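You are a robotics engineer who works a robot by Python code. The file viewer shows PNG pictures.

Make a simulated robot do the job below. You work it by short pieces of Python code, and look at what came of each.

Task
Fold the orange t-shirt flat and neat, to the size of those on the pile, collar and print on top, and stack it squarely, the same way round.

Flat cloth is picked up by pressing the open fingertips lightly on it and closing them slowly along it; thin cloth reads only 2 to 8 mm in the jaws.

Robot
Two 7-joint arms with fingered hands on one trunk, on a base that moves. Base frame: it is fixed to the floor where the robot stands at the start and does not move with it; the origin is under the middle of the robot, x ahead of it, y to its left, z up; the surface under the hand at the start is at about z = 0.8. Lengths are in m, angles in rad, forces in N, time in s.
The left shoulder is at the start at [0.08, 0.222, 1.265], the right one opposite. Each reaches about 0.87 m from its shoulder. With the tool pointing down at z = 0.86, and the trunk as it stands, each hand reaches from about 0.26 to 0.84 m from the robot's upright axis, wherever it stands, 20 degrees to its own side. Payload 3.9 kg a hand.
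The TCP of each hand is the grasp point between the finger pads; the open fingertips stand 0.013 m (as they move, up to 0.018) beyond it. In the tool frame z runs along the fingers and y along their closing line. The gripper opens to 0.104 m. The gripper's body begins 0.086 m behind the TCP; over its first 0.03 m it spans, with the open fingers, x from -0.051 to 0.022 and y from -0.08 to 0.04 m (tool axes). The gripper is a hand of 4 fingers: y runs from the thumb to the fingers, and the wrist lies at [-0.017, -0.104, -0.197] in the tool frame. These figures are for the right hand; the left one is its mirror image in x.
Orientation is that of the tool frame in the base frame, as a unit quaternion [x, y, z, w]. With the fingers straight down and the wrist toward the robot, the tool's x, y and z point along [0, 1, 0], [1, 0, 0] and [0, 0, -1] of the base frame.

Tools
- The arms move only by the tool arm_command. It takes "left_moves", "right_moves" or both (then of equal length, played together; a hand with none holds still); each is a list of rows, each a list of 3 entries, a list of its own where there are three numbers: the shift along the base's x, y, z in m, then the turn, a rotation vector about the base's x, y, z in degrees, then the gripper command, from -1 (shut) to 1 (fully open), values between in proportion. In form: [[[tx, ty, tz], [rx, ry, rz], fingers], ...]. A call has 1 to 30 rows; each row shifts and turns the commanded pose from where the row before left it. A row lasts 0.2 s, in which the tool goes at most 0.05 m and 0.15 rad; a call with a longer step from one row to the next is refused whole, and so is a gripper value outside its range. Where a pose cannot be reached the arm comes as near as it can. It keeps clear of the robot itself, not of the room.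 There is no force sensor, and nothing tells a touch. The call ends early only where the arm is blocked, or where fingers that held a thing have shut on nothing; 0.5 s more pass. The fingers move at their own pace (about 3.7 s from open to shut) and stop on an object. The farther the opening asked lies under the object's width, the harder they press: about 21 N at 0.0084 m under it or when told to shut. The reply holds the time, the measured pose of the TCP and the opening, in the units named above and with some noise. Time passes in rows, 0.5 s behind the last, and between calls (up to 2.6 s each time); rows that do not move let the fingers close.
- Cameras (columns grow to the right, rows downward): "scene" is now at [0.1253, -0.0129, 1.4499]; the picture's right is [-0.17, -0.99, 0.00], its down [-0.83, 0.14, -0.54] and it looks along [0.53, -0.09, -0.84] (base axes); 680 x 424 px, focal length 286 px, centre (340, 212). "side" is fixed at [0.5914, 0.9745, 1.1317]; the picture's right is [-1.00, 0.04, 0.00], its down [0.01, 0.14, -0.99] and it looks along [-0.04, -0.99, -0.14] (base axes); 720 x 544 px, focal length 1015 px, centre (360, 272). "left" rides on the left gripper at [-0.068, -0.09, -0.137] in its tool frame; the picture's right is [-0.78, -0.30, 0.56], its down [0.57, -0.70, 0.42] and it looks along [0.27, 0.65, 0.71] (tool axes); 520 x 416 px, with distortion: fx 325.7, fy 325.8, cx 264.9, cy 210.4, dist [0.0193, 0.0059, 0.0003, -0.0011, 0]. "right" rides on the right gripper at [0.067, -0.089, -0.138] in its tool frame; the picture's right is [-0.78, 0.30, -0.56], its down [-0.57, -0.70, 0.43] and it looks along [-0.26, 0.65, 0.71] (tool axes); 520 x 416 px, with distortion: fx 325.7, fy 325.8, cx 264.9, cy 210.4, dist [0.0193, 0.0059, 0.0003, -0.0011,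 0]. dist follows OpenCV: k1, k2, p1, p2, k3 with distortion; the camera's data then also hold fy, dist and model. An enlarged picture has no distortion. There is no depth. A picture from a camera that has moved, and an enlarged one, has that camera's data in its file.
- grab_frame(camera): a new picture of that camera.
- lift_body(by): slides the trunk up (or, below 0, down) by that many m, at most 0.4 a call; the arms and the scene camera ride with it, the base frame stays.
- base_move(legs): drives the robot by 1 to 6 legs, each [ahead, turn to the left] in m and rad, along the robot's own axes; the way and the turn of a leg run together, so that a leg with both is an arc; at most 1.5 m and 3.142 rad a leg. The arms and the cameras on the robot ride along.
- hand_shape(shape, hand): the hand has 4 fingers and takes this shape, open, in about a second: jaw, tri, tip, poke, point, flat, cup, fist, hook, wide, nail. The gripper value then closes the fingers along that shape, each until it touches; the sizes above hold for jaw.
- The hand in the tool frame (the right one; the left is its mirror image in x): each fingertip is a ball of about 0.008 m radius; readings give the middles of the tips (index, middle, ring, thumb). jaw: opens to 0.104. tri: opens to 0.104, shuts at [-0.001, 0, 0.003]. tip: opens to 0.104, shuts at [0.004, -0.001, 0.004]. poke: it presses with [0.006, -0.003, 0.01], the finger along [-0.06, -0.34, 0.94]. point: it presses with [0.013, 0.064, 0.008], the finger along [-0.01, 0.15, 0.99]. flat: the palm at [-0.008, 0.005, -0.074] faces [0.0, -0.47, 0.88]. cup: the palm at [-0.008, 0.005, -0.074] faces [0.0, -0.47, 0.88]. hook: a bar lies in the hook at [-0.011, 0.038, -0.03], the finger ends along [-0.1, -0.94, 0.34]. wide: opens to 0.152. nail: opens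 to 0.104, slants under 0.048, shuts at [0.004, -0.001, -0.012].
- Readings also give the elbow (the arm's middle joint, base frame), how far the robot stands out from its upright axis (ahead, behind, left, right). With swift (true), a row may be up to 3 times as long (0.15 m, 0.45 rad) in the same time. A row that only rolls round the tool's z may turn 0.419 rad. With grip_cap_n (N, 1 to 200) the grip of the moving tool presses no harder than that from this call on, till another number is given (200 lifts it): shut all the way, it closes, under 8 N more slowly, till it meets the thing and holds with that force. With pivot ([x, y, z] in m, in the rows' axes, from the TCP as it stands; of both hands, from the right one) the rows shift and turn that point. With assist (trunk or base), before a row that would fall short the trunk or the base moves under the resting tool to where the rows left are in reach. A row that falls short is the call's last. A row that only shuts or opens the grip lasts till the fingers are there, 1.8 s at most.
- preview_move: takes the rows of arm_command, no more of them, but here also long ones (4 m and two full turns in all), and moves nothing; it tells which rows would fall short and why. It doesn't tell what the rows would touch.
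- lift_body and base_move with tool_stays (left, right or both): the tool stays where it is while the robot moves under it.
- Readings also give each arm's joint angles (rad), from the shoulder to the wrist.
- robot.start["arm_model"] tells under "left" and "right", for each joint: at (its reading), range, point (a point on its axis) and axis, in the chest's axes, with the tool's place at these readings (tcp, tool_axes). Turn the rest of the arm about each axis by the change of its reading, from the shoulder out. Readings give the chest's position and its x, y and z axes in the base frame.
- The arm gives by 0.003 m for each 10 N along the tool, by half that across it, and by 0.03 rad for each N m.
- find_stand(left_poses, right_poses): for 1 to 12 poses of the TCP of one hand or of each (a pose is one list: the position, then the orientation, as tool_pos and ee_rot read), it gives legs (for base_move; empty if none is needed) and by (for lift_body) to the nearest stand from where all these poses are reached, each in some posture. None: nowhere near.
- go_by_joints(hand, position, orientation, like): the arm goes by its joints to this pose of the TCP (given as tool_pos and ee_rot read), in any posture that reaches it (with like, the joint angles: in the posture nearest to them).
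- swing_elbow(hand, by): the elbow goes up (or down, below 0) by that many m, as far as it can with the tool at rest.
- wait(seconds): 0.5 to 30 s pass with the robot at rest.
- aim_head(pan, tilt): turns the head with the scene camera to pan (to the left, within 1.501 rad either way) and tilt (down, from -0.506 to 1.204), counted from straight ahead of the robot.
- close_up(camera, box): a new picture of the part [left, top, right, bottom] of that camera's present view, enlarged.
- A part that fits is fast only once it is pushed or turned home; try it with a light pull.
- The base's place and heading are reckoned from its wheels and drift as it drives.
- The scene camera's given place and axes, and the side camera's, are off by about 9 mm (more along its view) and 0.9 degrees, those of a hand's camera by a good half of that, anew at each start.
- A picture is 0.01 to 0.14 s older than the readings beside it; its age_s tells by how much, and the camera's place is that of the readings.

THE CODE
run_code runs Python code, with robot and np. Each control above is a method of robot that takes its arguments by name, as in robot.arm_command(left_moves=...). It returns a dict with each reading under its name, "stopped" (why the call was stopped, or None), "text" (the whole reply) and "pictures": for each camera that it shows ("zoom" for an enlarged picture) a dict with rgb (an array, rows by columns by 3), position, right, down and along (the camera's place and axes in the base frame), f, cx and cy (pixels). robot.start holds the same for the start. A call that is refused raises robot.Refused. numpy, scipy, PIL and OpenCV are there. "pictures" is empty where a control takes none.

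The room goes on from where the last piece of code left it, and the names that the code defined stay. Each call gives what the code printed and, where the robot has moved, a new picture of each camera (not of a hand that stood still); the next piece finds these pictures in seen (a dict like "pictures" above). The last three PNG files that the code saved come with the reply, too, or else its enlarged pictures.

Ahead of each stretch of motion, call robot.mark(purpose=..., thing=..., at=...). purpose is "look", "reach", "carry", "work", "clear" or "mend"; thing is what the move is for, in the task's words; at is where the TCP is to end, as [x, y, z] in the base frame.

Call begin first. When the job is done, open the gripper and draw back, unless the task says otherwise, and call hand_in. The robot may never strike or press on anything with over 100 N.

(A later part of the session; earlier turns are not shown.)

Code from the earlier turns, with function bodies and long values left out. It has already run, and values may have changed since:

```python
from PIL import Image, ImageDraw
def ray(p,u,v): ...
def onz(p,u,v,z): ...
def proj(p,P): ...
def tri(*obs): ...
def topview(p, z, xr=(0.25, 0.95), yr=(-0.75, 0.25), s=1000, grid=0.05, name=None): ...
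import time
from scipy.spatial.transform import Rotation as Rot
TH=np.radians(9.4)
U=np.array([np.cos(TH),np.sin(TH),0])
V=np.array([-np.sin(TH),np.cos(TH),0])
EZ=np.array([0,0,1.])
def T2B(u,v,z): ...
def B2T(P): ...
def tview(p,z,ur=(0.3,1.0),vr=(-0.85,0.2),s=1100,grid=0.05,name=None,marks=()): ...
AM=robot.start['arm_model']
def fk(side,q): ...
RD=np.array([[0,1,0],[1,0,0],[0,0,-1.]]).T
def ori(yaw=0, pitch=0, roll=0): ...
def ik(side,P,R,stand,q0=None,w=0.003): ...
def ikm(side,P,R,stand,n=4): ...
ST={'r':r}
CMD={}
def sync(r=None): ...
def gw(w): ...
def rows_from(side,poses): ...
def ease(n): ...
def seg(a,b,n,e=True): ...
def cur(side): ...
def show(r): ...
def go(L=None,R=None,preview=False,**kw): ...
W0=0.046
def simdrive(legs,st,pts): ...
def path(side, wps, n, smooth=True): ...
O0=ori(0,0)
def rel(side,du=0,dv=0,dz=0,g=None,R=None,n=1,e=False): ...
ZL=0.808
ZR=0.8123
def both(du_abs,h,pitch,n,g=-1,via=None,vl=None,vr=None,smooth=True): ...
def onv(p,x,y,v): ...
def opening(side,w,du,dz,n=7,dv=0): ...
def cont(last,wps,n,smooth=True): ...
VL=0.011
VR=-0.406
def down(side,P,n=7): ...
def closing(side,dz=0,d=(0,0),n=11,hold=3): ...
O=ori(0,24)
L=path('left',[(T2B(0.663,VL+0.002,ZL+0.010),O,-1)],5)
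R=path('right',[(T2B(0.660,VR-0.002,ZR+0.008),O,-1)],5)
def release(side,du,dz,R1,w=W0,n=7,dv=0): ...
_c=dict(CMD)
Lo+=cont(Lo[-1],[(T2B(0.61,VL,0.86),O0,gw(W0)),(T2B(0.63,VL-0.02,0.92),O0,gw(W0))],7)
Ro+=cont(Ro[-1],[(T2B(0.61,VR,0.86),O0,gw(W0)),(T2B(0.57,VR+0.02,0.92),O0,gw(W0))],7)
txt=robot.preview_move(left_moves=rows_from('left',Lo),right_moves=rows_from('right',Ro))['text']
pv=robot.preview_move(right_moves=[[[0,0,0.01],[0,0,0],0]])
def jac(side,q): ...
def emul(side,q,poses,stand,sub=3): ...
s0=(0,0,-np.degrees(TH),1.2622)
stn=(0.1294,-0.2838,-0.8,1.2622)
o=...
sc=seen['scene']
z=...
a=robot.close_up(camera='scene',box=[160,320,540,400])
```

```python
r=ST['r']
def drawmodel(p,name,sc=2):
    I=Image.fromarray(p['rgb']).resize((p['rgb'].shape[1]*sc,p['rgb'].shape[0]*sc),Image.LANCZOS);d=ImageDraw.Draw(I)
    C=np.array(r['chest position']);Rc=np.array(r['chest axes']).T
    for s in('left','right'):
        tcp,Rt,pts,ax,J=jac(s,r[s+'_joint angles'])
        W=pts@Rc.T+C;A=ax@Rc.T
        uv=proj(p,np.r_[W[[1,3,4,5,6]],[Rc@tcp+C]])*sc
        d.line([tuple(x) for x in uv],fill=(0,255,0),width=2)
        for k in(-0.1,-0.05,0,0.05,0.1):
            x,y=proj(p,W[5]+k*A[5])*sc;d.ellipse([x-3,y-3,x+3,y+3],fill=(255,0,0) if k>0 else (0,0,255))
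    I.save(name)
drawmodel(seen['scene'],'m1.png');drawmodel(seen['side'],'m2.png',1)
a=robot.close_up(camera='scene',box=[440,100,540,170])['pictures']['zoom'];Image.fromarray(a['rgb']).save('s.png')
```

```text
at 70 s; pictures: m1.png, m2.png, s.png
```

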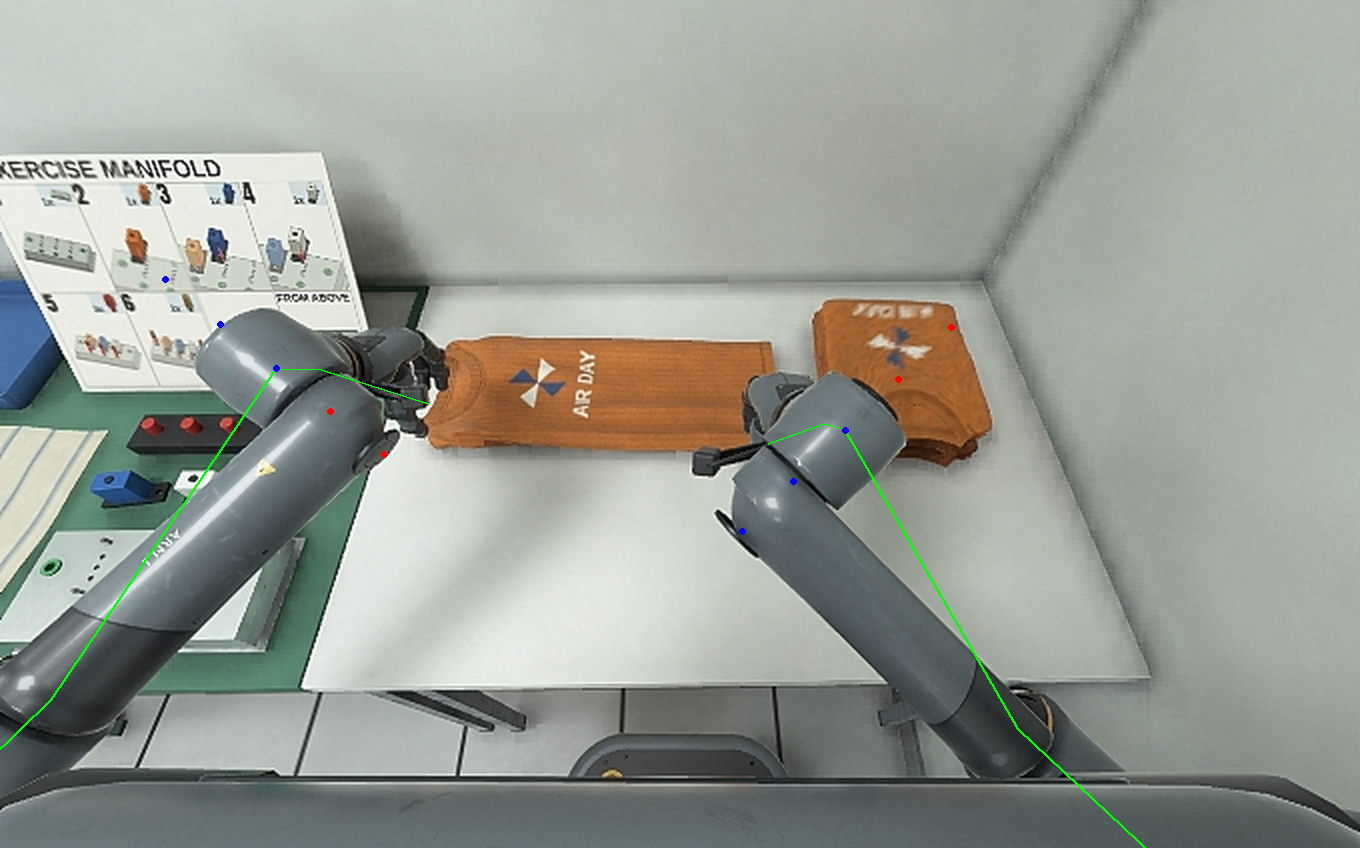

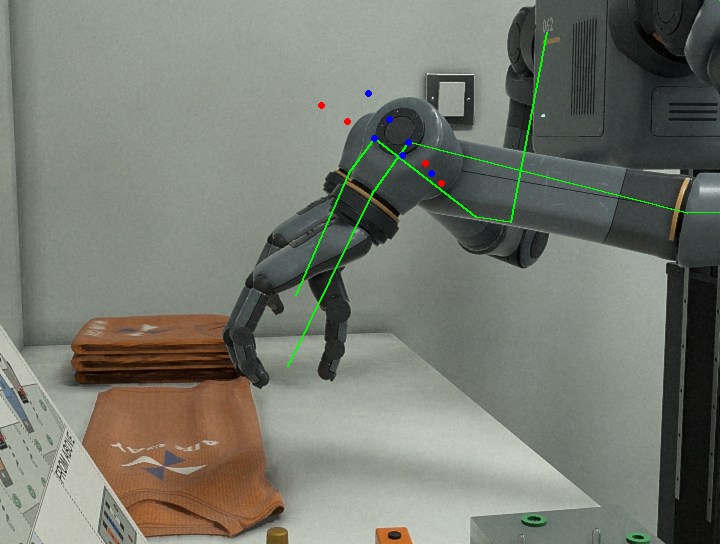

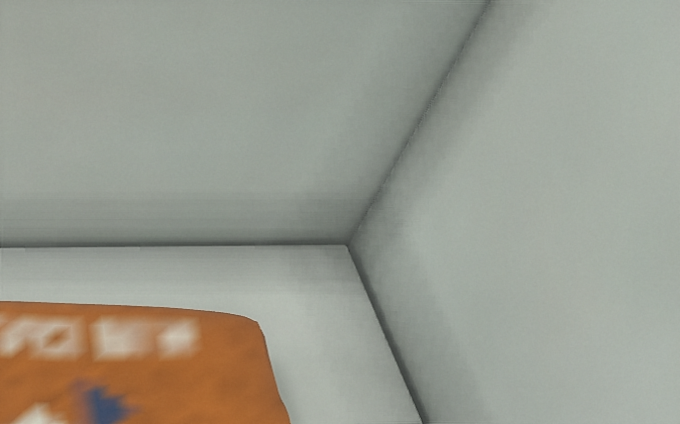

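```python
def caps(side,o,pose):
    q,e,p,ax=o;sg=1 if side=='right' else -1
    inner=-ax[5] if side=='right' else ax[5]
    P=B2T(pose[0]);R=np.array([U,V,EZ])@pose[1]
    t=lambda x,y,z:P+R@np.array([sg*x,y,z])
    return {'up':(p[1],p[3],.055),'fore':(p[3],p[5]+.055*inner,.042),'wr':(p[5]+0.0*inner,p[5]+.07*inner,.042),
     'h':(p[5],t(-.012,-.03,-.11),.04),'h2':(t(-.012,-.03,-.11),t(-.012,.04,-.075),.035),'f':(t(-.012,.04,-.06),t(-.012,.02,-.02),.032),'cam':(t(.067,-.089,-.138),t(.067,-.089,-.139),.026)}
_s=np.linspace(0,1,9)[:,None]
def cd(a,b):
    A=a[0]+(a[1]-a[0])*_s;B=b[0]+(b[1]-b[0])*_s
    return np.linalg.norm(A[:,None]-B[None],axis=-1).min()-a[2]-b[2]
def assess(Lp,Rp,qL,qR,stand,label='',verbose=True,step=1):
    oL=emul('left',qL,Lp,stand);oR=emul('right',qR,Rp,stand)
    dmin=(9,'');wv=(9,'');wu=(-9,'');lowz=9
    for i in range(0,len(Lp),step):
        cl=caps('left',oL[i],Lp[i]);cr=caps('right',oR[i],Rp[i])
        for a in cl:
            for b in cr:
                if a=='up' and b=='up':continue
                dmin=min(dmin,(round(cd(cl[a],cr[b]),3),a+'-'+b+'@%d'%i))
        for b,c in cr.items():wv=min(wv,(round(min(c[0][1],c[1][1])-c[2],3),b+'@%d'%i))
        for b,c in list(cl.items())+list(cr.items()):wu=max(wu,(round(max(c[0][0],c[1][0])+c[2],3),b+'@%d'%i))
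    eL=max(o[1] for o in oL);eR=max(o[1] for o in oR)
    if verbose:print('%-6s eL %.3f eR %.3f gap %s minv %s maxu %s'%(label,eL,eR,(float(dmin[0]),dmin[1]),(float(wv[0]),wv[1]),(float(wu[0]),wu[1])),'qL',oL[-1][0].round(1),'qR',oR[-1][0].round(1),'eL',oL[-1][2][3].round(2),'eR',oR[-1][2][3].round(2))
    return oL[-1][0],oR[-1][0]
def pair(c,z,ang,half,yl,yr,pitch=0,roll=0,g=-1):
    # c centre (u,v); ang = travel direction of the hem panel normal (deg, table); L is on its left
    a=np.radians(ang);lft=np.array([-np.sin(a),np.cos(a)])
    Rf=(Rot.from_euler('z',np.degrees(TH)+ang,degrees=True)*Rot.from_euler('y',-pitch,degrees=True)*Rot.from_euler('x',roll,degrees=True)).as_matrix()
    out=[]
    for sg,y,dz in((1,yl,0),(-1,yr,ZR-ZL)):
        p=np.array(c)+sg*half*lft
        out.append((T2B(p[0],p[1],z+dz),Rf@Rot.from_euler('z',y,degrees=True).as_matrix()@RD,g))
    return out
def pairpath(keys,n,smooth=True):
    K=np.array(keys,float);L=[];R=[]
    for t in (ease(n) if smooth else np.arange(1,n+1)/n):
        Q=K.copy()
        while len(Q)>1:Q=Q[:-1]*(1-t)+Q[1:]*t
        k=Q[0];a,b=pair(k[:2],*k[2:]);L.append(a);R.append(b)
    return L,R
def trial(su,hd,cz,yl,yr,ph=15,uh=0.585):
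    d=su-0.1294;stand=(su,-0.2838+d*np.tan(np.radians(hd-0.8)/2),hd,cz);print('stand',np.round(stand,3),yl,yr)
    qL=r['left_joint angles'];qR=r['right_joint angles']
    C=T2B(*stand[:2],cz);Rc=Rot.from_euler('z',TH+np.radians(hd)).as_matrix()
    st={s:(Rc@fk(s,q)[0]+C,Rc@fk(s,q)[1],0) for s,q in(('left',qL),('right',qR))}
    k0=[0.729,-0.191,0.812,-91.7,0.073,yl,yr,0,0]
    a,b=pair(k0[:2],*k0[2:])
    qL,qR=assess(cont(st['left'],[(a[0]+EZ*.1,a[1],0),a],14),cont(st['right'],[(b[0]+EZ*.1,b[1],0),b],14),qL,qR,stand,'reach',step=2)
    k1=[0.70,-0.23,1.06,-75,0.073,yl-5,yr-5,0,0]
    qL,qR=assess(*pairpath([k0,[0.729,-0.191,0.95]+k0[3:],k1],10),qL,qR,stand,'lift',step=2)
    k2=[uh,-0.58,1.06,-3,0.073,-25,15,ph,-8]
    qL,qR=assess(*pairpath([k1,[0.6,-0.35,1.09,-40,0.073,-25,15,ph/2,-4],k2],14),qL,qR,stand,'carry',step=2)
    k3=[0.838,-0.594,0.87,-3,0.073,-25,15,0,-8]
    qL,qR=assess(*pairpath([k2,k3],10),qL,qR,stand,'lay',step=2)
for a in [(0.22,-8,1.262,-12,25),(0.25,-10,1.262,-12,25),(0.22,-20,1.262,-12,25),(0.25,-20,1.31,-12,25)]:trial(*a)
```

```text
stand [ 0.22  -0.291 -8.     1.262] -12 25
reach  eL 0.000 eR 0.000 gap (0.011, 'cam-cam@8') minv (-0.653, 'up@0') maxu (0.878, 'wr@12') qL [ 0.6  0.7 -0.7  1.3  1.6 -1.3 -1.3] qR [ 0.6 -0.4 -1.2  1.   0.  -1.9  2.3] eL [0.53 0.04 1.1 ] eR [ 0.42 -0.4   1.05]
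lift   eL 0.000 eR 0.077 gap (0.019, 'fore-cam@4') minv (-0.577, 'up@0') maxu (0.885, 'wr@0') qL [ 0.7  1.  -0.5  1.9  1.7 -1.4 -0.6] qR [ 0.1 -0.4 -1.   1.8 -1.  -2.   1.3] eL [0.53 0.11 1.17] eR [ 0.31 -0.4   1.  ]
carry  eL 0.000 eR 0.069 gap (-0.011, 'cam-fore@12') minv (-0.699, 'wr@12') maxu (0.82, 'wr@0') qL [ 0.6  0.1 -1.2  2.1 -0.2 -1.7  1. ] qR [ 0.4 -0.4  0.5  2.5 -0.  -2.  -0.9] eL [ 0.49 -0.13  1.03] eR [ 0.39 -0.44  1.02]
lay    eL 0.000 eR 0.029 gap (-0.016, 'cam-fore@0') minv (-0.719, 'wr@0') maxu (0.901, 'h2@8') qL [ 0.8  0.  -1.   1.1  0.3 -0.9  0.8] qR [ 0.6 -0.1  0.4  1.4 -0.  -1.3 -0.6] eL [ 0.54 -0.16  1.08] eR [ 0.44 -0.51  1.03]
stand [  0.25   -0.295 -10.      1.262] -12 25
reach  eL 0.000 eR 0.000 gap (0.012, 'cam-cam@8') minv (-0.658, 'up@0') maxu (0.878, 'wr@12') qL [ 0.5  0.8 -0.7  1.5  1.6 -1.2 -1.2] qR [ 0.6 -0.4 -1.3  1.   0.1 -2.   2.4] eL [0.54 0.07 1.09] eR [ 0.44 -0.41  1.05]
lift   eL 0.000 eR 0.078 gap (0.024, 'cam-cam@0') minv (-0.583, 'up@0') maxu (0.885, 'wr@0') qL [ 0.6  1.1 -0.4  2.1  1.7 -1.3 -0.6] qR [-0.1 -0.4 -1.1  1.9 -1.  -2.   1.3] eL [0.54 0.13 1.18] eR [ 0.3 -0.4  1. ]
carry  eL 0.001 eR 0.078 gap (-0.011, 'wr-wr@8') minv (-0.709, 'wr@12') maxu (0.82, 'wr@0') qL [-0.2 -0.3 -1.2  2.1 -0.8 -1.4  0.5] qR [ 0.4 -0.4  0.5  2.5 -0.  -2.  -0.9] eL [ 0.31 -0.2   1.  ] eR [ 0.41 -0.45  1.01]
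lay    eL 0.000 eR 0.047 gap (-0.018, 'cam-fore@0') minv (-0.731, 'wr@0') maxu (0.901, 'h2@8') qL [ 0.5 -0.3 -0.4  1.2 -0.2 -1.   0.4] qR [ 0.5 -0.1  0.3  1.5 -0.  -1.3 -0.6] eL [ 0.48 -0.23  1.03] eR [ 0.44 -0.51  1.02]
stand [  0.22   -0.3   -20.      1.262] -12 25
reach  eL 0.000 eR 0.030 gap (0.015, 'cam-cam@8') minv (-0.664, 'up@0') maxu (0.879, 'wr@12') qL [ 0.3  1.  -0.5  1.5  1.6 -1.2 -1.3] qR [ 1.1 -0.4 -1.7  1.1  0.8 -1.8  2.6] eL [0.54 0.06 1.1 ] eR [ 0.47 -0.44  1.14]
lift   eL 0.000 eR 0.025 gap (0.024, 'cam-cam@0') minv (-0.592, 'up@0') maxu (0.885, 'wr@0') qL [ 0.3  1.3 -0.1  2.1  1.8 -1.3 -0.7] qR [ 1.7  0.  -1.4  1.8  1.3 -2.   2.7] eL [0.53 0.12 1.21] eR [ 0.52 -0.52  1.3 ]
carry  eL 0.016 eR 0.039 gap (0.01, 'cam-fore@12') minv (-0.773, 'up@6') maxu (0.82, 'wr@0') qL [-0.3 -0.4 -1.1  2.1 -0.9 -1.4  0.4] qR [ 0.1 -0.4  0.   2.5 -0.  -1.8 -0.7] eL [ 0.27 -0.22  1.01] eR [ 0.3  -0.46  1.  ]
lay    eL 0.000 eR 0.000 gap (0.01, 'cam-fore@0') minv (-0.718, 'wr@8') maxu (0.901, 'h2@8') qL [ 0.5 -0.3 -0.2  1.3 -0.2 -1.   0.3] qR [ 0.7 -0.2  0.2  1.1  0.  -1.2 -0.5] eL [ 0.46 -0.25  1.02] eR [ 0.42 -0.54  1.05]
stand [  0.25   -0.306 -20.      1.31 ] -12 25
reach  eL 0.000 eR 0.039 gap (0.015, 'cam-cam@8') minv (-0.669, 'up@0') maxu (0.888, 'h2@0') qL [ 0.3  1.  -0.6  1.5  1.6 -1.1 -1.3] qR [ 0.9 -0.4 -1.7  1.   0.6 -1.8  2.6] eL [0.56 0.06 1.14] eR [ 0.47 -0.45  1.15]
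lift   eL 0.000 eR 0.034 gap (0.024, 'cam-cam@0') minv (-0.598, 'up@0') maxu (0.885, 'wr@0') qL [ 0.1  1.4 -0.1  2.2  1.8 -1.1 -0.7] qR [ 1.6 -0.  -1.5  1.8  1.2 -2.   2.7] eL [0.53 0.13 1.27] eR [ 0.55 -0.52  1.32]
carry  eL 0.029 eR 0.035 gap (0.005, 'cam-fore@12') minv (-0.769, 'up@6') maxu (0.82, 'wr@0') qL [-0.7 -0.4 -1.2  2.1 -1.  -1.1  0.3] qR [-0.1 -0.4 -0.   2.5  0.  -1.6 -0.8] eL [ 0.22 -0.21  1.09] eR [ 0.28 -0.44  1.04]
lay    eL 0.000 eR 0.008 gap (0.009, 'wr-fore@0') minv (-0.718, 'wr@8') maxu (0.901, 'h2@8') qL [ 0.3 -0.3 -0.2  1.3 -0.3 -0.9  0.3] qR [ 0.5 -0.2  0.1  1.2 -0.  -1.1 -0.5] eL [ 0.46 -0.25  1.06] eR [ 0.42 -0.54  1.08]
at 70 s; pictures: none, as the robot has not moved
```

```python
print('column front',onv(seen['side'],667,400,-0.2),onv(seen['side'],667,400,-0.36),'chest',onv(seen['side'],535,150,-0.13))
def curstand():
    r=ST['r'];b=r['robot x, y, heading'];t=B2T([b[0],b[1],0]);return (t[0],t[1],np.degrees(b[2]-TH),r['chest position'][2])
def xform(poses,S):
    c=curstand();Rz=Rot.from_euler('z',c[2]-S[2],degrees=True).as_matrix()
    return [(Rz@(P-T2B(S[0],S[1],S[3]))+T2B(c[0],c[1],c[3]),Rz@R,g) for P,R,g in poses]
def pvw(L,R):
    t=robot.preview_move(left_moves=rows_from('left',L),right_moves=rows_from('right',R))['text']
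    return ' | '.join(l for l in t.split('\n') if 'fingertips at' not in l and not l.startswith('at '))
def mkstand(su,hd,cz):
    c=curstand();return (su,c[1]+(su-c[0])*np.tan(np.radians(hd+c[2])/2),hd,cz)
g0=gw(W0)
t0=time.time()
for su,hd,cz,yl,yr in [(0.25,-10,1.26,-12,25),(0.29,-10,1.32,-12,25),(0.29,0,1.32,-12,25),(0.29,-10,1.36,-12,25),(0.25,-10,1.30,-5,35),(0.29,-10,1.32,-5,35)]:
    S=mkstand(su,hd,cz)
    k0=[0.729,-0.191,0.812,-91.7,0.073,yl,yr,0,0,g0];a,b=pair(k0[:2],*k0[2:])
    a,b=xform([a,b],S)
    L=cont(cur('left'),[(a[0]+EZ*.1,a[1],g0),a],6);R=cont(cur('right'),[(b[0]+EZ*.1,b[1],g0),b],6)
    L.append((a[0]+EZ*.08,a[1],g0));R.append((b[0]+EZ*.08,b[1],g0))
    print(np.round(S,3),yl,yr,pvw(L,R),round(time.time()-t0,1))
```

```text
column front [ 0.1576 -0.2     0.8129] [ 0.0697 -0.36    0.765 ] chest [ 0.3564 -0.13    1.1073]
[  0.25   -0.295 -10.      1.26 ] -12 25 right hand would fall short: row 6 (row 6: the arm would meet the robot's body; short by 0.003 m and 0.017 rad; the last pose is in reach with the trunk moved by -0.2 m; with assist the robot looks for a place from which the rows are in reach) 0.2
[  0.29   -0.299 -10.      1.32 ] -12 25 right hand would fall short: row 5, 6, 7 (row 5: the arm would meet the robot's body; short by 0.006 m and 0.035 rad; the last pose is in reach with the trunk moved by -0.2 m; with assist the robot looks for a place from which the rows are in reach) 0.4
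[ 0.29  -0.285  0.     1.32 ] -12 25 every row is in reach 0.6
[  0.29   -0.299 -10.      1.36 ] -12 25 right hand would fall short: row 5, 6, 7 (row 5: the arm would meet the robot's body; short by 0.021 m and 0.087 rad; the last pose is in reach with the trunk moved by -0.2 m; with assist the robot looks for a place from which the rows are in reach) 0.8
[  0.25   -0.295 -10.      1.3  ] -5 35 right hand would fall short: row 6 (row 6: the arm would meet the robot's body; short by 0.009 m and 0.035 rad; the last pose is in reach with the trunk moved by 0.05 m; with assist the robot looks for a place from which the rows are in reach) 0.9
[  0.29   -0.299 -10.      1.32 ] -5 35 right hand would fall short: row 6 (row 6: the arm would meet the robot's body; short by 0.019 m and 0.087 rad; another posture of the arm reaches the last pose; with assist the robot looks for a place from which the rows are in reach) 1.1
at 70 s; pictures: scene, side
```

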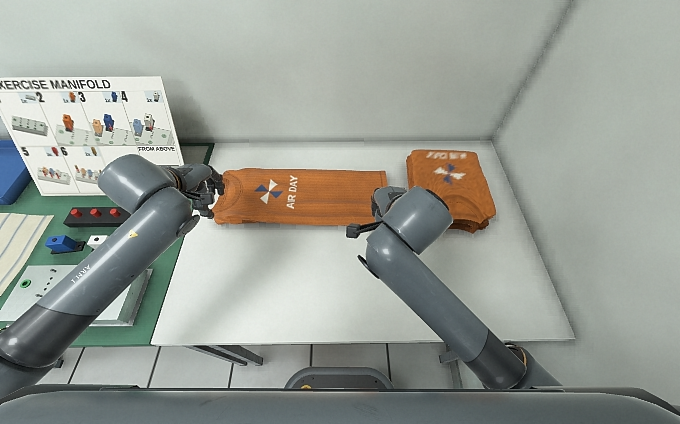

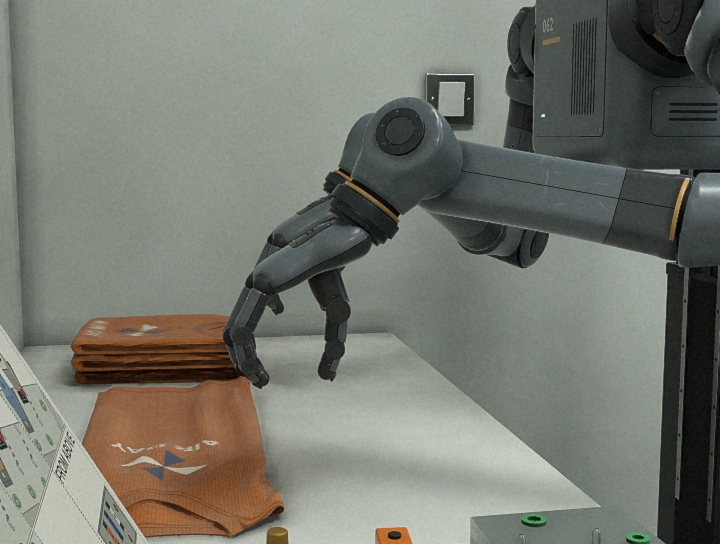

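```python
def ride(poses,S1,S2):
    Rz=Rot.from_euler('z',S2[2]-S1[2],degrees=True).as_matrix()
    return [(Rz@(P-T2B(S1[0],S1[1],S1[3]))+T2B(S2[0],S2[1],S2[3]),Rz@R,g) for P,R,g in poses]
def ridekey(k,S1,S2):
    k=list(k);a=np.radians(S2[2]-S1[2]);d=np.array(k[:2])-S1[:2]
    k[0]=S2[0]+d[0]*np.cos(a)-d[1]*np.sin(a);k[1]=S2[1]+d[0]*np.sin(a)+d[1]*np.cos(a);k[2]+=S2[3]-S1[3];k[3]+=S2[2]-S1[2];return k
def plan(su,h1,cz1,h2,cz3,yl,yr,ph=10,roll=-6,uh=0.585,emu=False):
    S1=mkstand(su,h1,cz1);S2=(S1[0],S1[1],h2,1.48);S3=(S1[0],S1[1],h2,cz3)
    k0=[0.729,-0.191,0.812,-91.7,0.073,yl,yr,0,0,g0];a,b=pair(k0[:2],*k0[2:])
    st=[]
    a0=ride([cur('left')],curstand(),S1)[0];b0=ride([cur('right')],curstand(),S1)[0]
    st.append((S1,cont(a0,[(a[0]+EZ*.1,a[1],g0),a],7),cont(b0,[(b[0]+EZ*.1,b[1],g0),b],7),'reach'))
    k1=list(k0);k1[2]=1.06-(1.48-cz1)
    st.append((S1,*pairpath([k0,k1],2),'lift'))
    k1b=ridekey(k1,S1,S2);k2=[uh,-0.58,1.06,-3,0.073,-22,18,ph,roll,g0]
    km=[(x+y)/2 for x,y in zip(k1b,k2)];km[2]=1.12
    st.append((S2,*pairpath([k1b,km,k2],10),'carry'))
    k3=[0.71,-0.587,0.98,-3,0.073,-22,18,ph/2,roll,g0];k4=[0.84,-0.594,0.87,-3,0.073,-22,18,0,roll,g0]
    st.append((S2,*pairpath([k2,k3],3),'lay1'))
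    k3b=ridekey(k3,S3,S2);k3b=list(k3);k3b[2]+= -(1.48-cz3)
    st.append((S3,*pairpath([k3b,k3],3),'trunk'))
    st.append((S3,*pairpath([k3,k4],4),'lay2'))
    L=sum([xform(s[1],s[0]) for s in st],[]);R=sum([xform(s[2],s[0]) for s in st],[])
    print((su,h1,cz1,h2,cz3,yl,yr,ph,roll),pvw(L,R)[:330])
    if emu:
        qL=r['left_joint angles'];qR=r['right_joint angles']
        for s in st:qL,qR=assess(s[1],s[2],qL,qR,s[0],s[3])
for su,h1,cz1 in [(0.29,0,1.32),(0.26,0,1.28),(0.29,5,1.30),(0.26,0,1.262),(0.29,0,1.262)]:
    for h2 in (h1,-15,-28):
        plan(su,h1,cz1,h2,1.30,-12,25)
```

```text
(0.29, 0, 1.32, 0, 1.3, -12, 25, 10, -6) right hand would fall short: row 9, 10 (row 9: joint 6, 7 at its end (1 is at the shoulder); short by 0.012 m and 0.0 rad; another posture of the arm reaches the last pose; with assist the robot looks for a place from which the rows are in reach)
(0.29, 0, 1.32, -15, 1.3, -12, 25, 10, -6) right hand would fall short: row 9 (row 9: joint 6, 7 at its end (1 is at the shoulder); short by 0.012 m and 0.0 rad; another posture of the arm reaches the last pose; with assist the robot looks for a place from which the rows are in reach)
(0.29, 0, 1.32, -28, 1.3, -12, 25, 10, -6) right hand would fall short: row 9 (row 9: joint 6, 7 at its end (1 is at the shoulder); short by 0.012 m and 0.0 rad; another posture of the arm reaches the last pose; with assist the robot looks for a place from which the rows are in reach)
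(0.26, 0, 1.28, 0, 1.3, -12, 25, 10, -6) every row is in reach
(0.26, 0, 1.28, -15, 1.3, -12, 25, 10, -6) every row is in reach
(0.26, 0, 1.28, -28, 1.3, -12, 25, 10, -6) every row is in reach
(0.29, 5, 1.3, 5, 1.3, -12, 25, 10, -6) right hand would fall short: row 8, 9, 10, 11 (row 8: joint 6, 7 at its end (1 is at the shoulder); short by 0.008 m and 0.0 rad; another posture of the arm reaches the last pose; with assist the robot looks for a place from which the rows are in reach)
(0.29, 5, 1.3, -15, 1.3, -12, 25, 10, -6) right hand would fall short: row 8, 9, 10 (row 8: joint 6, 7 at its end (1 is at the shoulder); short by 0.008 m and 0.0 rad; another posture of the arm reaches the last pose; with assist the robot looks for a place from which the rows are in reach)
(0.29, 5, 1.3, -28, 1.3, -12, 25, 10, -6) right hand would fall short: row 8, 9, 10 (row 8: joint 6, 7 at its end (1 is at the shoulder); short by 0.008 m and 0.0 rad; another posture of the arm reaches the last pose; with assist the robot looks for a place from which the rows are in reach)
(0.26, 0, 1.262, 0, 1.3, -12, 25, 10, -6) every row is in reach
(0.26, 0, 1.262, -15, 1.3, -12, 25, 10, -6) every row is in reach
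(0.26, 0, 1.262, -28, 1.3, -12, 25, 10, -6) every row is in reach
(0.29, 0, 1.262, 0, 1.3, -12, 25, 10, -6) right hand would fall short: row 9, 10 (row 9: joint 6, 7 at its end (1 is at the shoulder); short by 0.013 m and 0.0 rad; another posture of the arm reaches the last pose; with assist the robot looks for a place from which the rows are in reach)
(0.29, 0, 1.262, -15, 1.3, -12, 25, 10, -6) right hand would fall short: row 9 (row 9: joint 6, 7 at its end (1 is at the shoulder); short by 0.013 m and 0.0 rad; another posture of the arm reaches the last pose; with assist the robot looks for a place from which the rows are in reach)
(0.29, 0, 1.262, -28, 1.3, -12, 25, 10, -6) right hand would fall short: row 9 (row 9: joint 6, 7 at its end (1 is at the shoulder); short by 0.013 m and 0.0 rad; another posture of the arm reaches the last pose; with assist the robot looks for a place from which the rows are in reach)
at 70 s; pictures: scene, side
```

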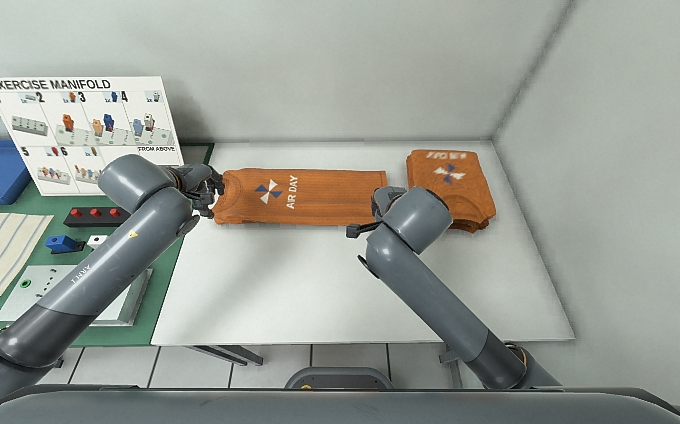

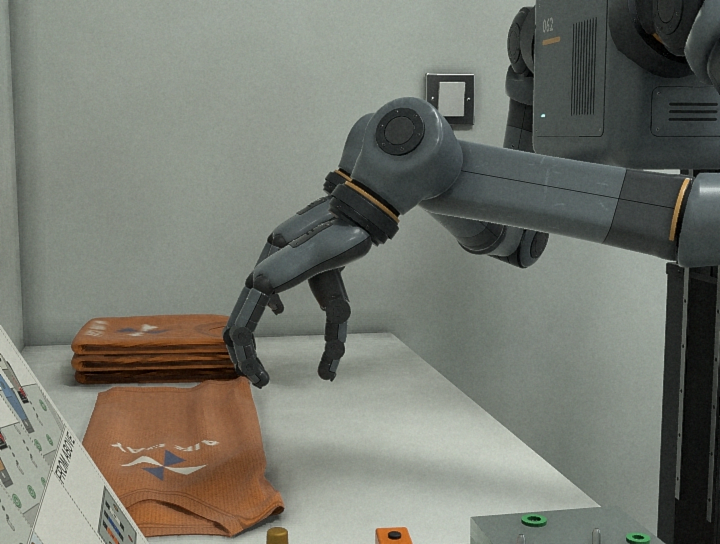

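```python
robot.mark(purpose='reach',thing='orange t-shirt, middle of the folded strip',at=[float(x) for x in T2B(0.657,-0.189,ZR)])
r=robot.base_move(legs=[[0.13,0.014]]);ST['r']=r;sync();show(r);print(curstand())
z=robot.close_up(camera='scene',box=[140,120,560,340])['pictures']['zoom'];tview(z,0.806,ur=(0.5,1.0),vr=(-0.82,0.15),s=1200,name='t0.png')
```

```text
t 71.5 stopped None base [0.3073, -0.2383, 0.162] chest z 1.2623
left T [ 0.7554 -0.0025  0.9214] err [0. 0. 0.] rot [0. 0. 0.] w 0.0445 elb [0.34 0.15 1.07]
   q [-0.093, 0.866, -0.305, 2.217, 0.372, -1.201, 0.703] tipz [0.9168 0.9174 0.9221 0.9174] tips [[-0.0103, 0.0301, 0.0046], [0.0107, 0.0308, 0.0042], [0.0329, 0.0307, -0.0004], [-0.0004, -0.0321, 0.0039]]
right T [ 0.7007 -0.3814  0.9216] err [0. 0. 0.] rot [0. 0. 0.] w 0.0459 elb [ 0.35 -0.6   0.99]
   q [-0.026, 0.387, -0.721, 2.26, -0.182, -1.506, 0.773] tipz [0.9176 0.9182 0.9214 0.9182] tips [[0.0094, 0.0311, 0.0042], [-0.011, 0.0315, 0.0036], [-0.0323, 0.0312, 0.0004], [0.0004, -0.0308, 0.0032]]
(np.float64(0.2642530484596431), np.float64(-0.28529021430779133), np.float64(-0.11808371888066393), 1.2623)
at 72 s; pictures: scene, right, left, side, t0.png
```

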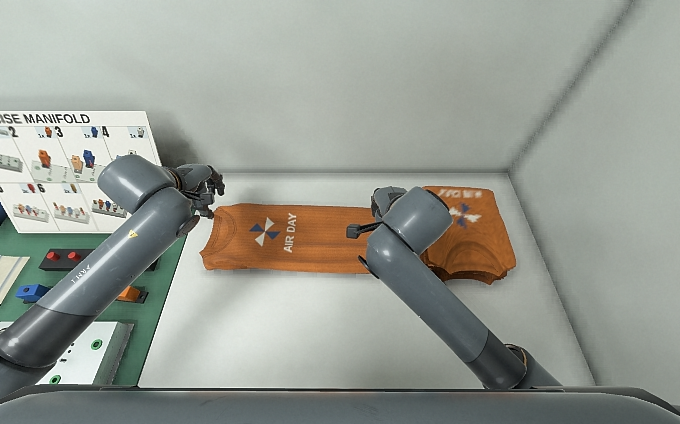

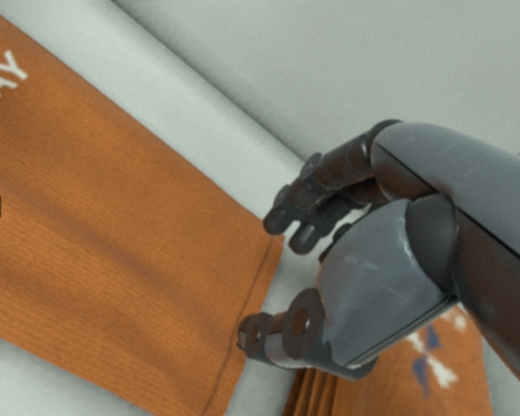

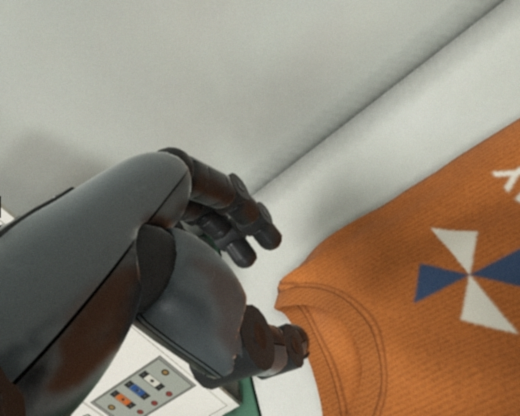

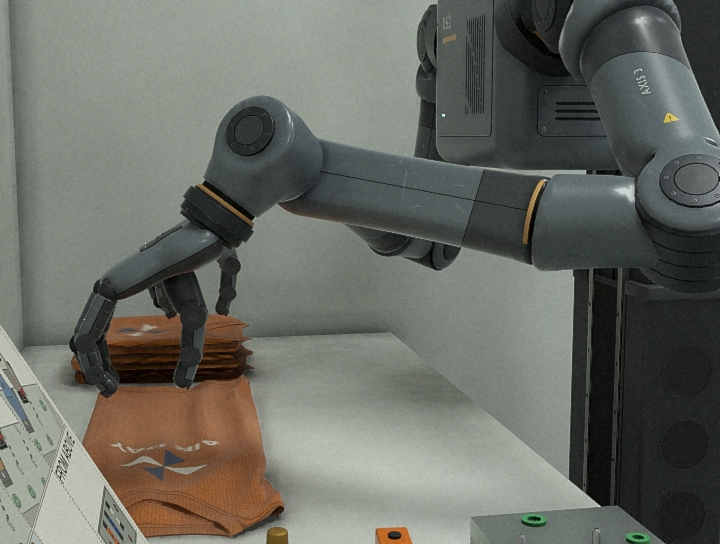

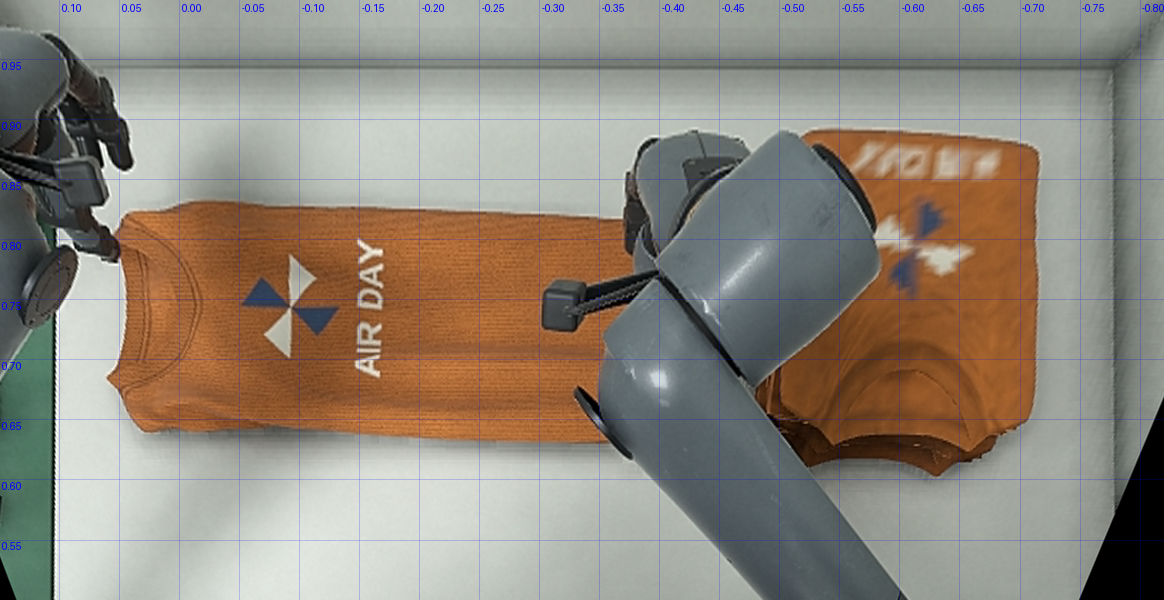

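```python
k0=[0.730,-0.190,ZL+0.022,-91.7,0.072,-12,25,0,0,g0];a,b=pair(k0[:2],*k0[2:])
L=cont(cur('left'),[(T2B(0.80,-0.08,0.93),a[1],g0),(a[0]+EZ*.06,a[1],g0),a],18)
R=cont(cur('right'),[(T2B(0.63,-0.30,0.93),b[1],g0),(b[0]+EZ*.06+T2B(-0.01,0,0),b[1],g0),b],18)
t=pvw(L,R);print(t)
assess(L,R,r['left_joint angles'],r['right_joint angles'],curstand(),'reach')
print(max(np.linalg.norm(x[1]) for x in rows_from('left',L)),max(np.linalg.norm(x[1]) for x in rows_from('right',R)))
```

```text
every row is in reach
reach  eL 0.000 eR 0.007 gap (0.02, 'cam-cam@12') minv (-0.648, 'up@0') maxu (0.885, 'wr@17') qL [ 0.7  0.6 -0.8  1.5  1.5 -1.3 -1.2] qR [ 0.2 -0.4 -1.   1.2 -0.6 -2.   2.1] eL [0.54 0.07 1.09] eR [ 0.39 -0.38  1.01]
7.234865176734927 4.682989619530361
at 72 s; pictures: scene, side
```

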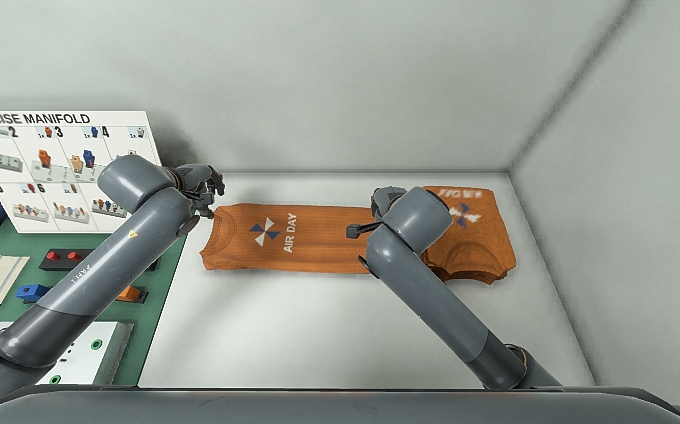

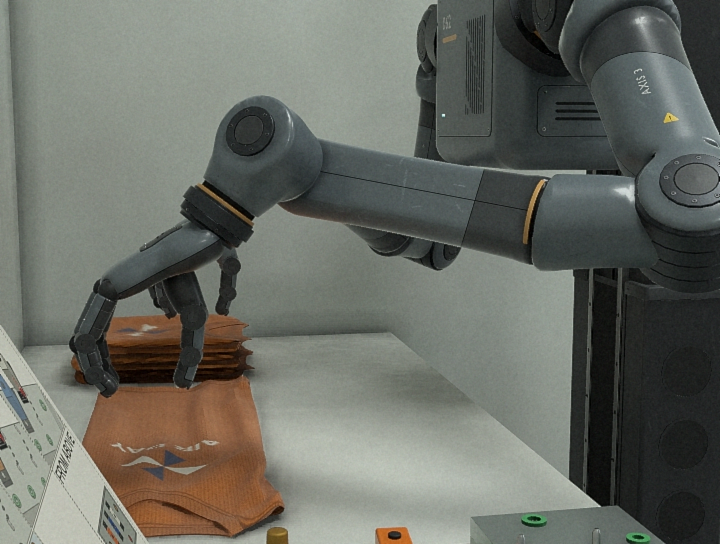

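```python
r=go(L,R)
a=robot.close_up(camera='side',box=[40,300,340,544])
```

```text
t 78.0 stopped None base [0.3073, -0.2383, 0.162] chest z 1.2618
left T [ 0.8039 -0.1923  0.8294] err [ 1.9 -0.1 -0.6] rot [-0.1  0.  -0.1] w 0.0445 elb [0.54 0.07 1.09]
   q [0.672, 0.623, -0.784, 1.429, 1.508, -1.276, -1.218] tipz [0.8249 0.8253 0.8299 0.8254] tips [[-0.0103, 0.0301, 0.0046], [0.0107, 0.0308, 0.0042], [0.0329, 0.0307, -0.0004], [-0.0004, -0.0321, 0.0039]]
right T [ 0.6602 -0.1884  0.8331] err [ 2.2 -0.5 -1.2] rot [-0.1  0.1 -0.1] w 0.0459 elb [ 0.6  -0.43  1.16]
   q [1.239, 0.016, -1.719, 1.511, 1.096, -1.855, 3.014] tipz [0.8289 0.8296 0.8328 0.8299] tips [[0.0094, 0.0311, 0.0042], [-0.011, 0.0315, 0.0036], [-0.0323, 0.0312, 0.0004], [0.0004, -0.0308, 0.0032]]
at 78 s; pictures: scene, right, left, side, 131_zoom.png
```

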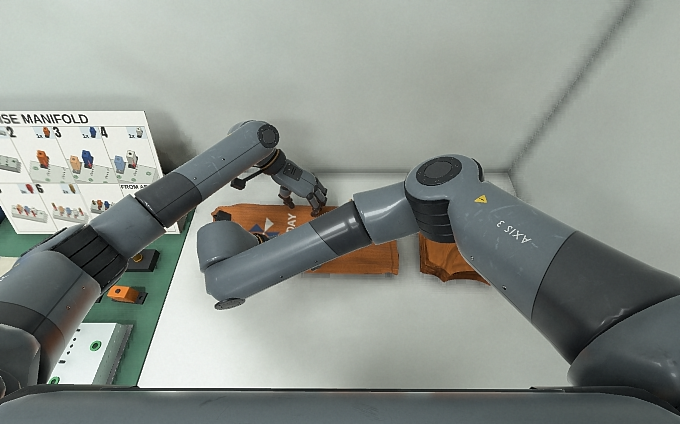

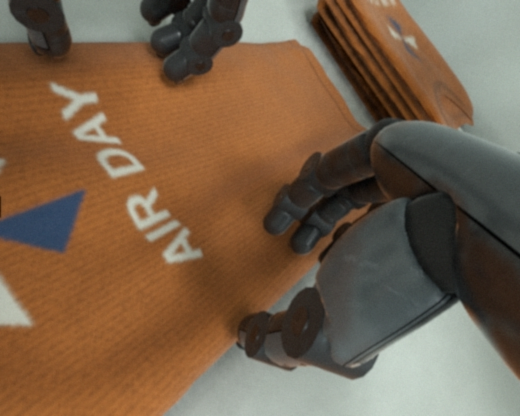

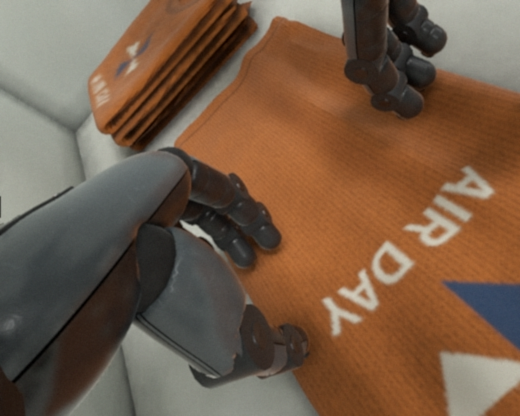

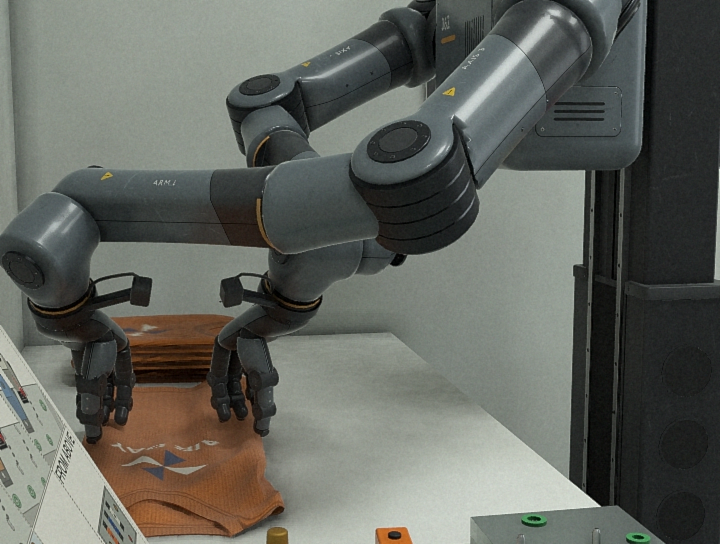

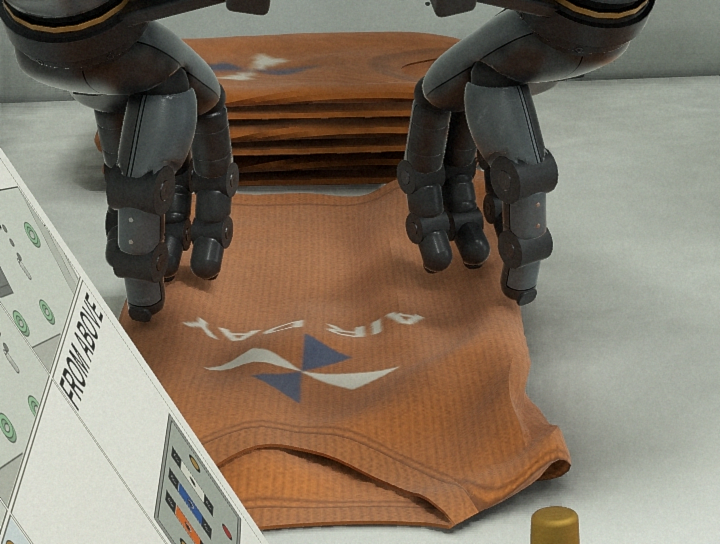

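```python
for s in('left','right'):CMD[s]=(CMD[s][0]+T2B(0.002,-0.0003,-0.0009),CMD[s][1])
PL=B2T(CMD['left'][0]);PR=B2T(CMD['right'][0]);print(PL,PR)
L=path('left',[(T2B(0.801,PL[1],0.822),CMD['left'][1],g0),(T2B(0.801,PL[1],0.8095),CMD['left'][1],g0)],5)
R=path('right',[(T2B(0.666,PR[1]-0.001,0.826),CMD['right'][1],g0),(T2B(0.666,PR[1]-0.001,0.814),CMD['right'][1],g0)],5)
t=pvw(L,R);print(t)
if t.startswith('every'):
    r=go(L,R)
    a=robot.close_up(camera='side',box=[60,370,300,500])
```

```text
[ 0.80396831 -0.19243597  0.8291    ] [ 0.66003169 -0.18816403  0.8334    ]
every row is in reach
t 79.4 stopped None base [0.3073, -0.2383, 0.162] chest z 1.2619
left T [ 0.8013 -0.1926  0.811 ] err [ 0.3 -0.1  1.5] rot [-0.2 -0.1  0.1] w 0.0445 elb [0.54 0.06 1.08]
   q [0.658, 0.6, -0.796, 1.391, 1.496, -1.253, -1.25] tipz [0.8065 0.8068 0.8116 0.807 ] tips [[-0.0103, 0.0301, 0.0046], [0.0105, 0.0303, 0.0043], [0.0329, 0.0307, -0.0004], [-0.0004, -0.0321, 0.0039]]
right T [ 0.6655 -0.1888  0.8146] err [-0.5  0.3  0.6] rot [-0.2 -0.  -0.1] w 0.0459 elb [ 0.6  -0.42  1.15]
   q [1.216, -0.01, -1.749, 1.443, 1.075, -1.815, 2.99] tipz [0.8105 0.8111 0.8144 0.8113] tips [[0.0094, 0.0311, 0.0042], [-0.011, 0.0315, 0.0036], [-0.0323, 0.0312, 0.0004], [0.0004, -0.0308, 0.0032]]
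at 79 s; pictures: scene, right, left, side, 135_zoom.png
```

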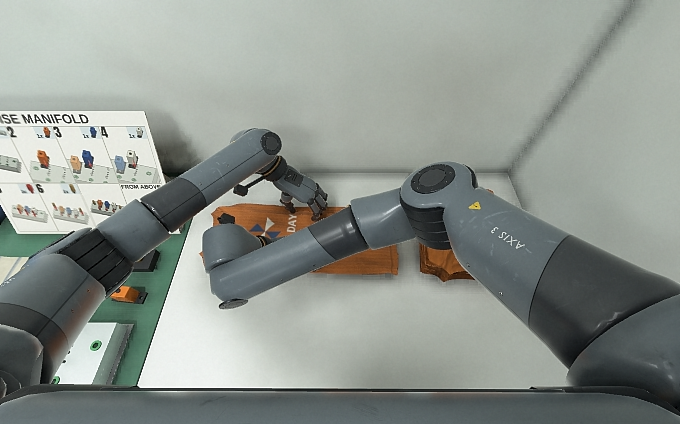

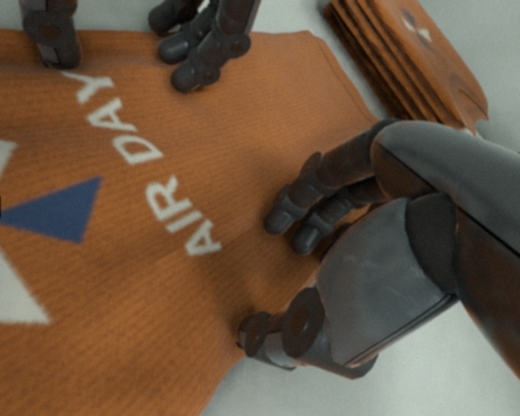

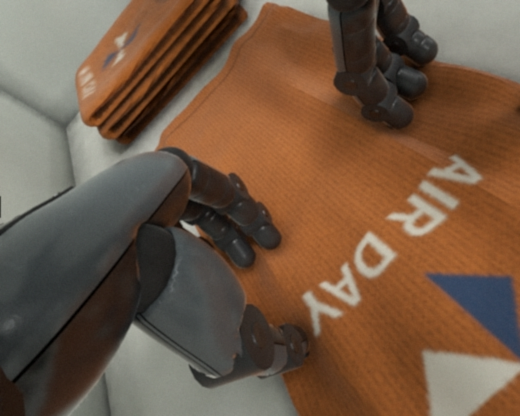

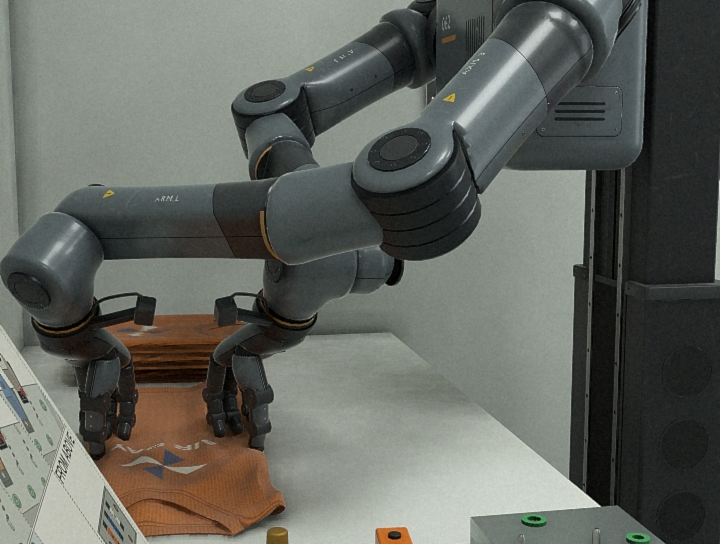

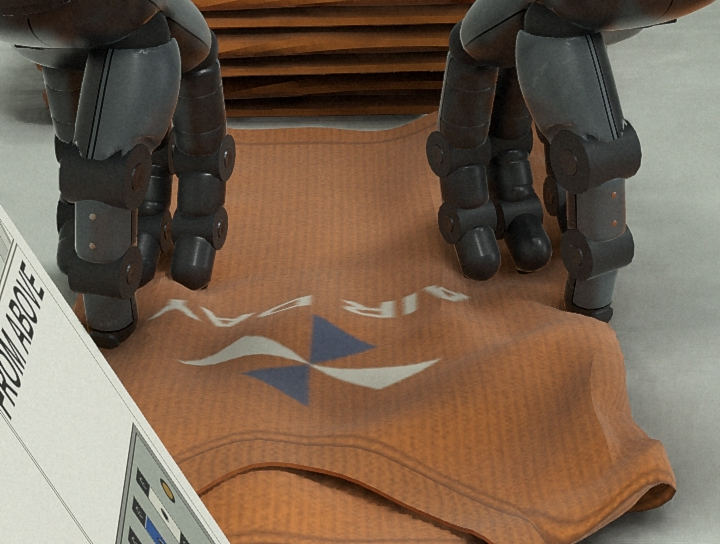

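```python
r=go(rel('left',dz=-0.001,n=2),rel('right',dz=-0.003,n=2))
```

```text
t 80.5 stopped None base [0.3073, -0.2383, 0.162] chest z 1.2618
left T [ 0.8012 -0.1923  0.8108] err [0.2 0.1 2.3] rot [-0.2 -0.1  0.1] w 0.0454 elb [0.54 0.06 1.08]
   q [0.658, 0.6, -0.794, 1.388, 1.497, -1.251, -1.253] tipz [0.8063 0.8066 0.8114 0.8068] tips [[-0.0103, 0.0301, 0.0046], [0.0112, 0.0314, 0.0043], [0.0329, 0.0307, -0.0004], [-0.0004, -0.0321, 0.0039]]
right T [ 0.6656 -0.1889  0.8139] err [-0.4  0.2  2.9] rot [-0.1 -0.2 -0.1] w 0.0454 elb [ 0.6  -0.42  1.15]
   q [1.215, -0.01, -1.752, 1.44, 1.07, -1.813, 2.991] tipz [0.8098 0.8107 0.8135 0.8113] tips [[0.0094, 0.0311, 0.0042], [-0.011, 0.0294, 0.0033], [-0.0323, 0.0312, 0.0004], [-0.0004, -0.0323, 0.0025]]
at 80 s; pictures: scene, side
```

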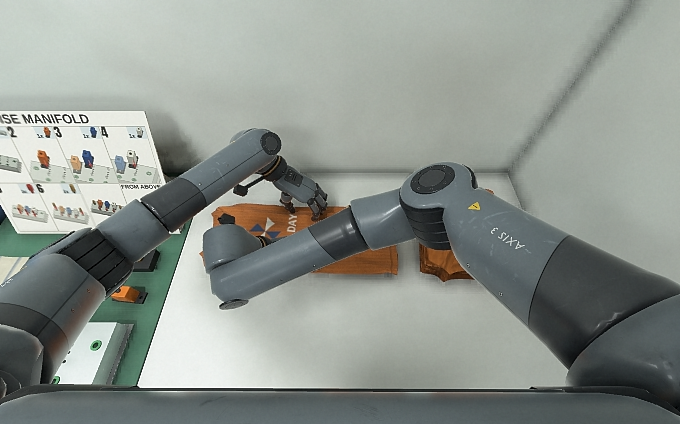

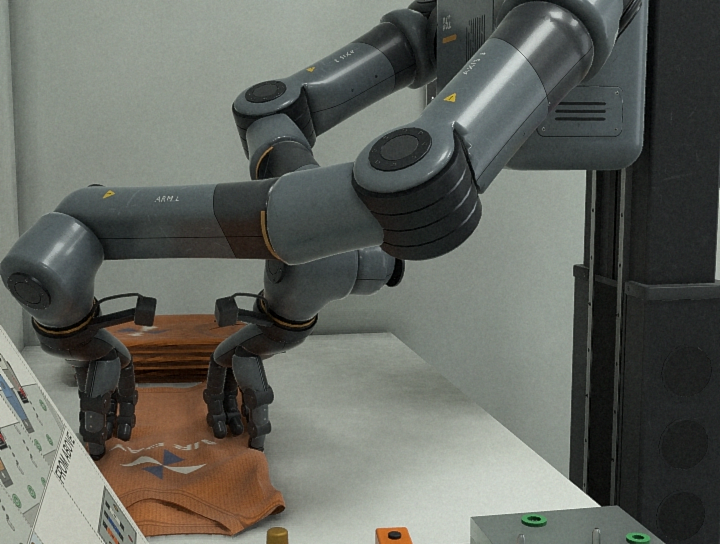

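```python
robot.mark(purpose='work',thing='orange t-shirt, pinch the half-way line',at=[float(x) for x in CMD['right'][0]])
r=go(closing('left',0,hold=4),closing('right',0,hold=4))
a=robot.close_up(camera='side',box=[60,370,300,544])
```

```text
t 84.2 stopped None base [0.3073, -0.2383, 0.162] chest z 1.2618
left T [ 0.8005 -0.1934  0.8106] err [-0.5 -1.   2.1] rot [-0.1  0.   0.1] w 0.0078 elb [0.53 0.06 1.08]
   q [0.658, 0.599, -0.798, 1.389, 1.496, -1.253, -1.248] tipz [0.8065 0.8079 0.8109 0.8097] tips [[-0.0073, 0.011, 0.0041], [0.0104, 0.0117, 0.0027], [0.0296, 0.007, -0.0003], [-0.0013, -0.0069, 0.0009]]
right T [ 0.6661 -0.1889  0.8136] err [0.1 0.2 2.6] rot [ 0.2 -0.3 -0.2] w 0.0095 elb [ 0.6  -0.42  1.15]
   q [1.215, -0.009, -1.752, 1.442, 1.066, -1.81, 2.991] tipz [0.8106 0.8097 0.8132 0.8137] tips [[0.0086, 0.012, 0.0031], [-0.0104, 0.0119, 0.0038], [-0.0303, 0.0078, 0.0002], [0.0014, -0.005, -0.0001]]
at 84 s; pictures: scene, right, left, side, 140_zoom.png
```

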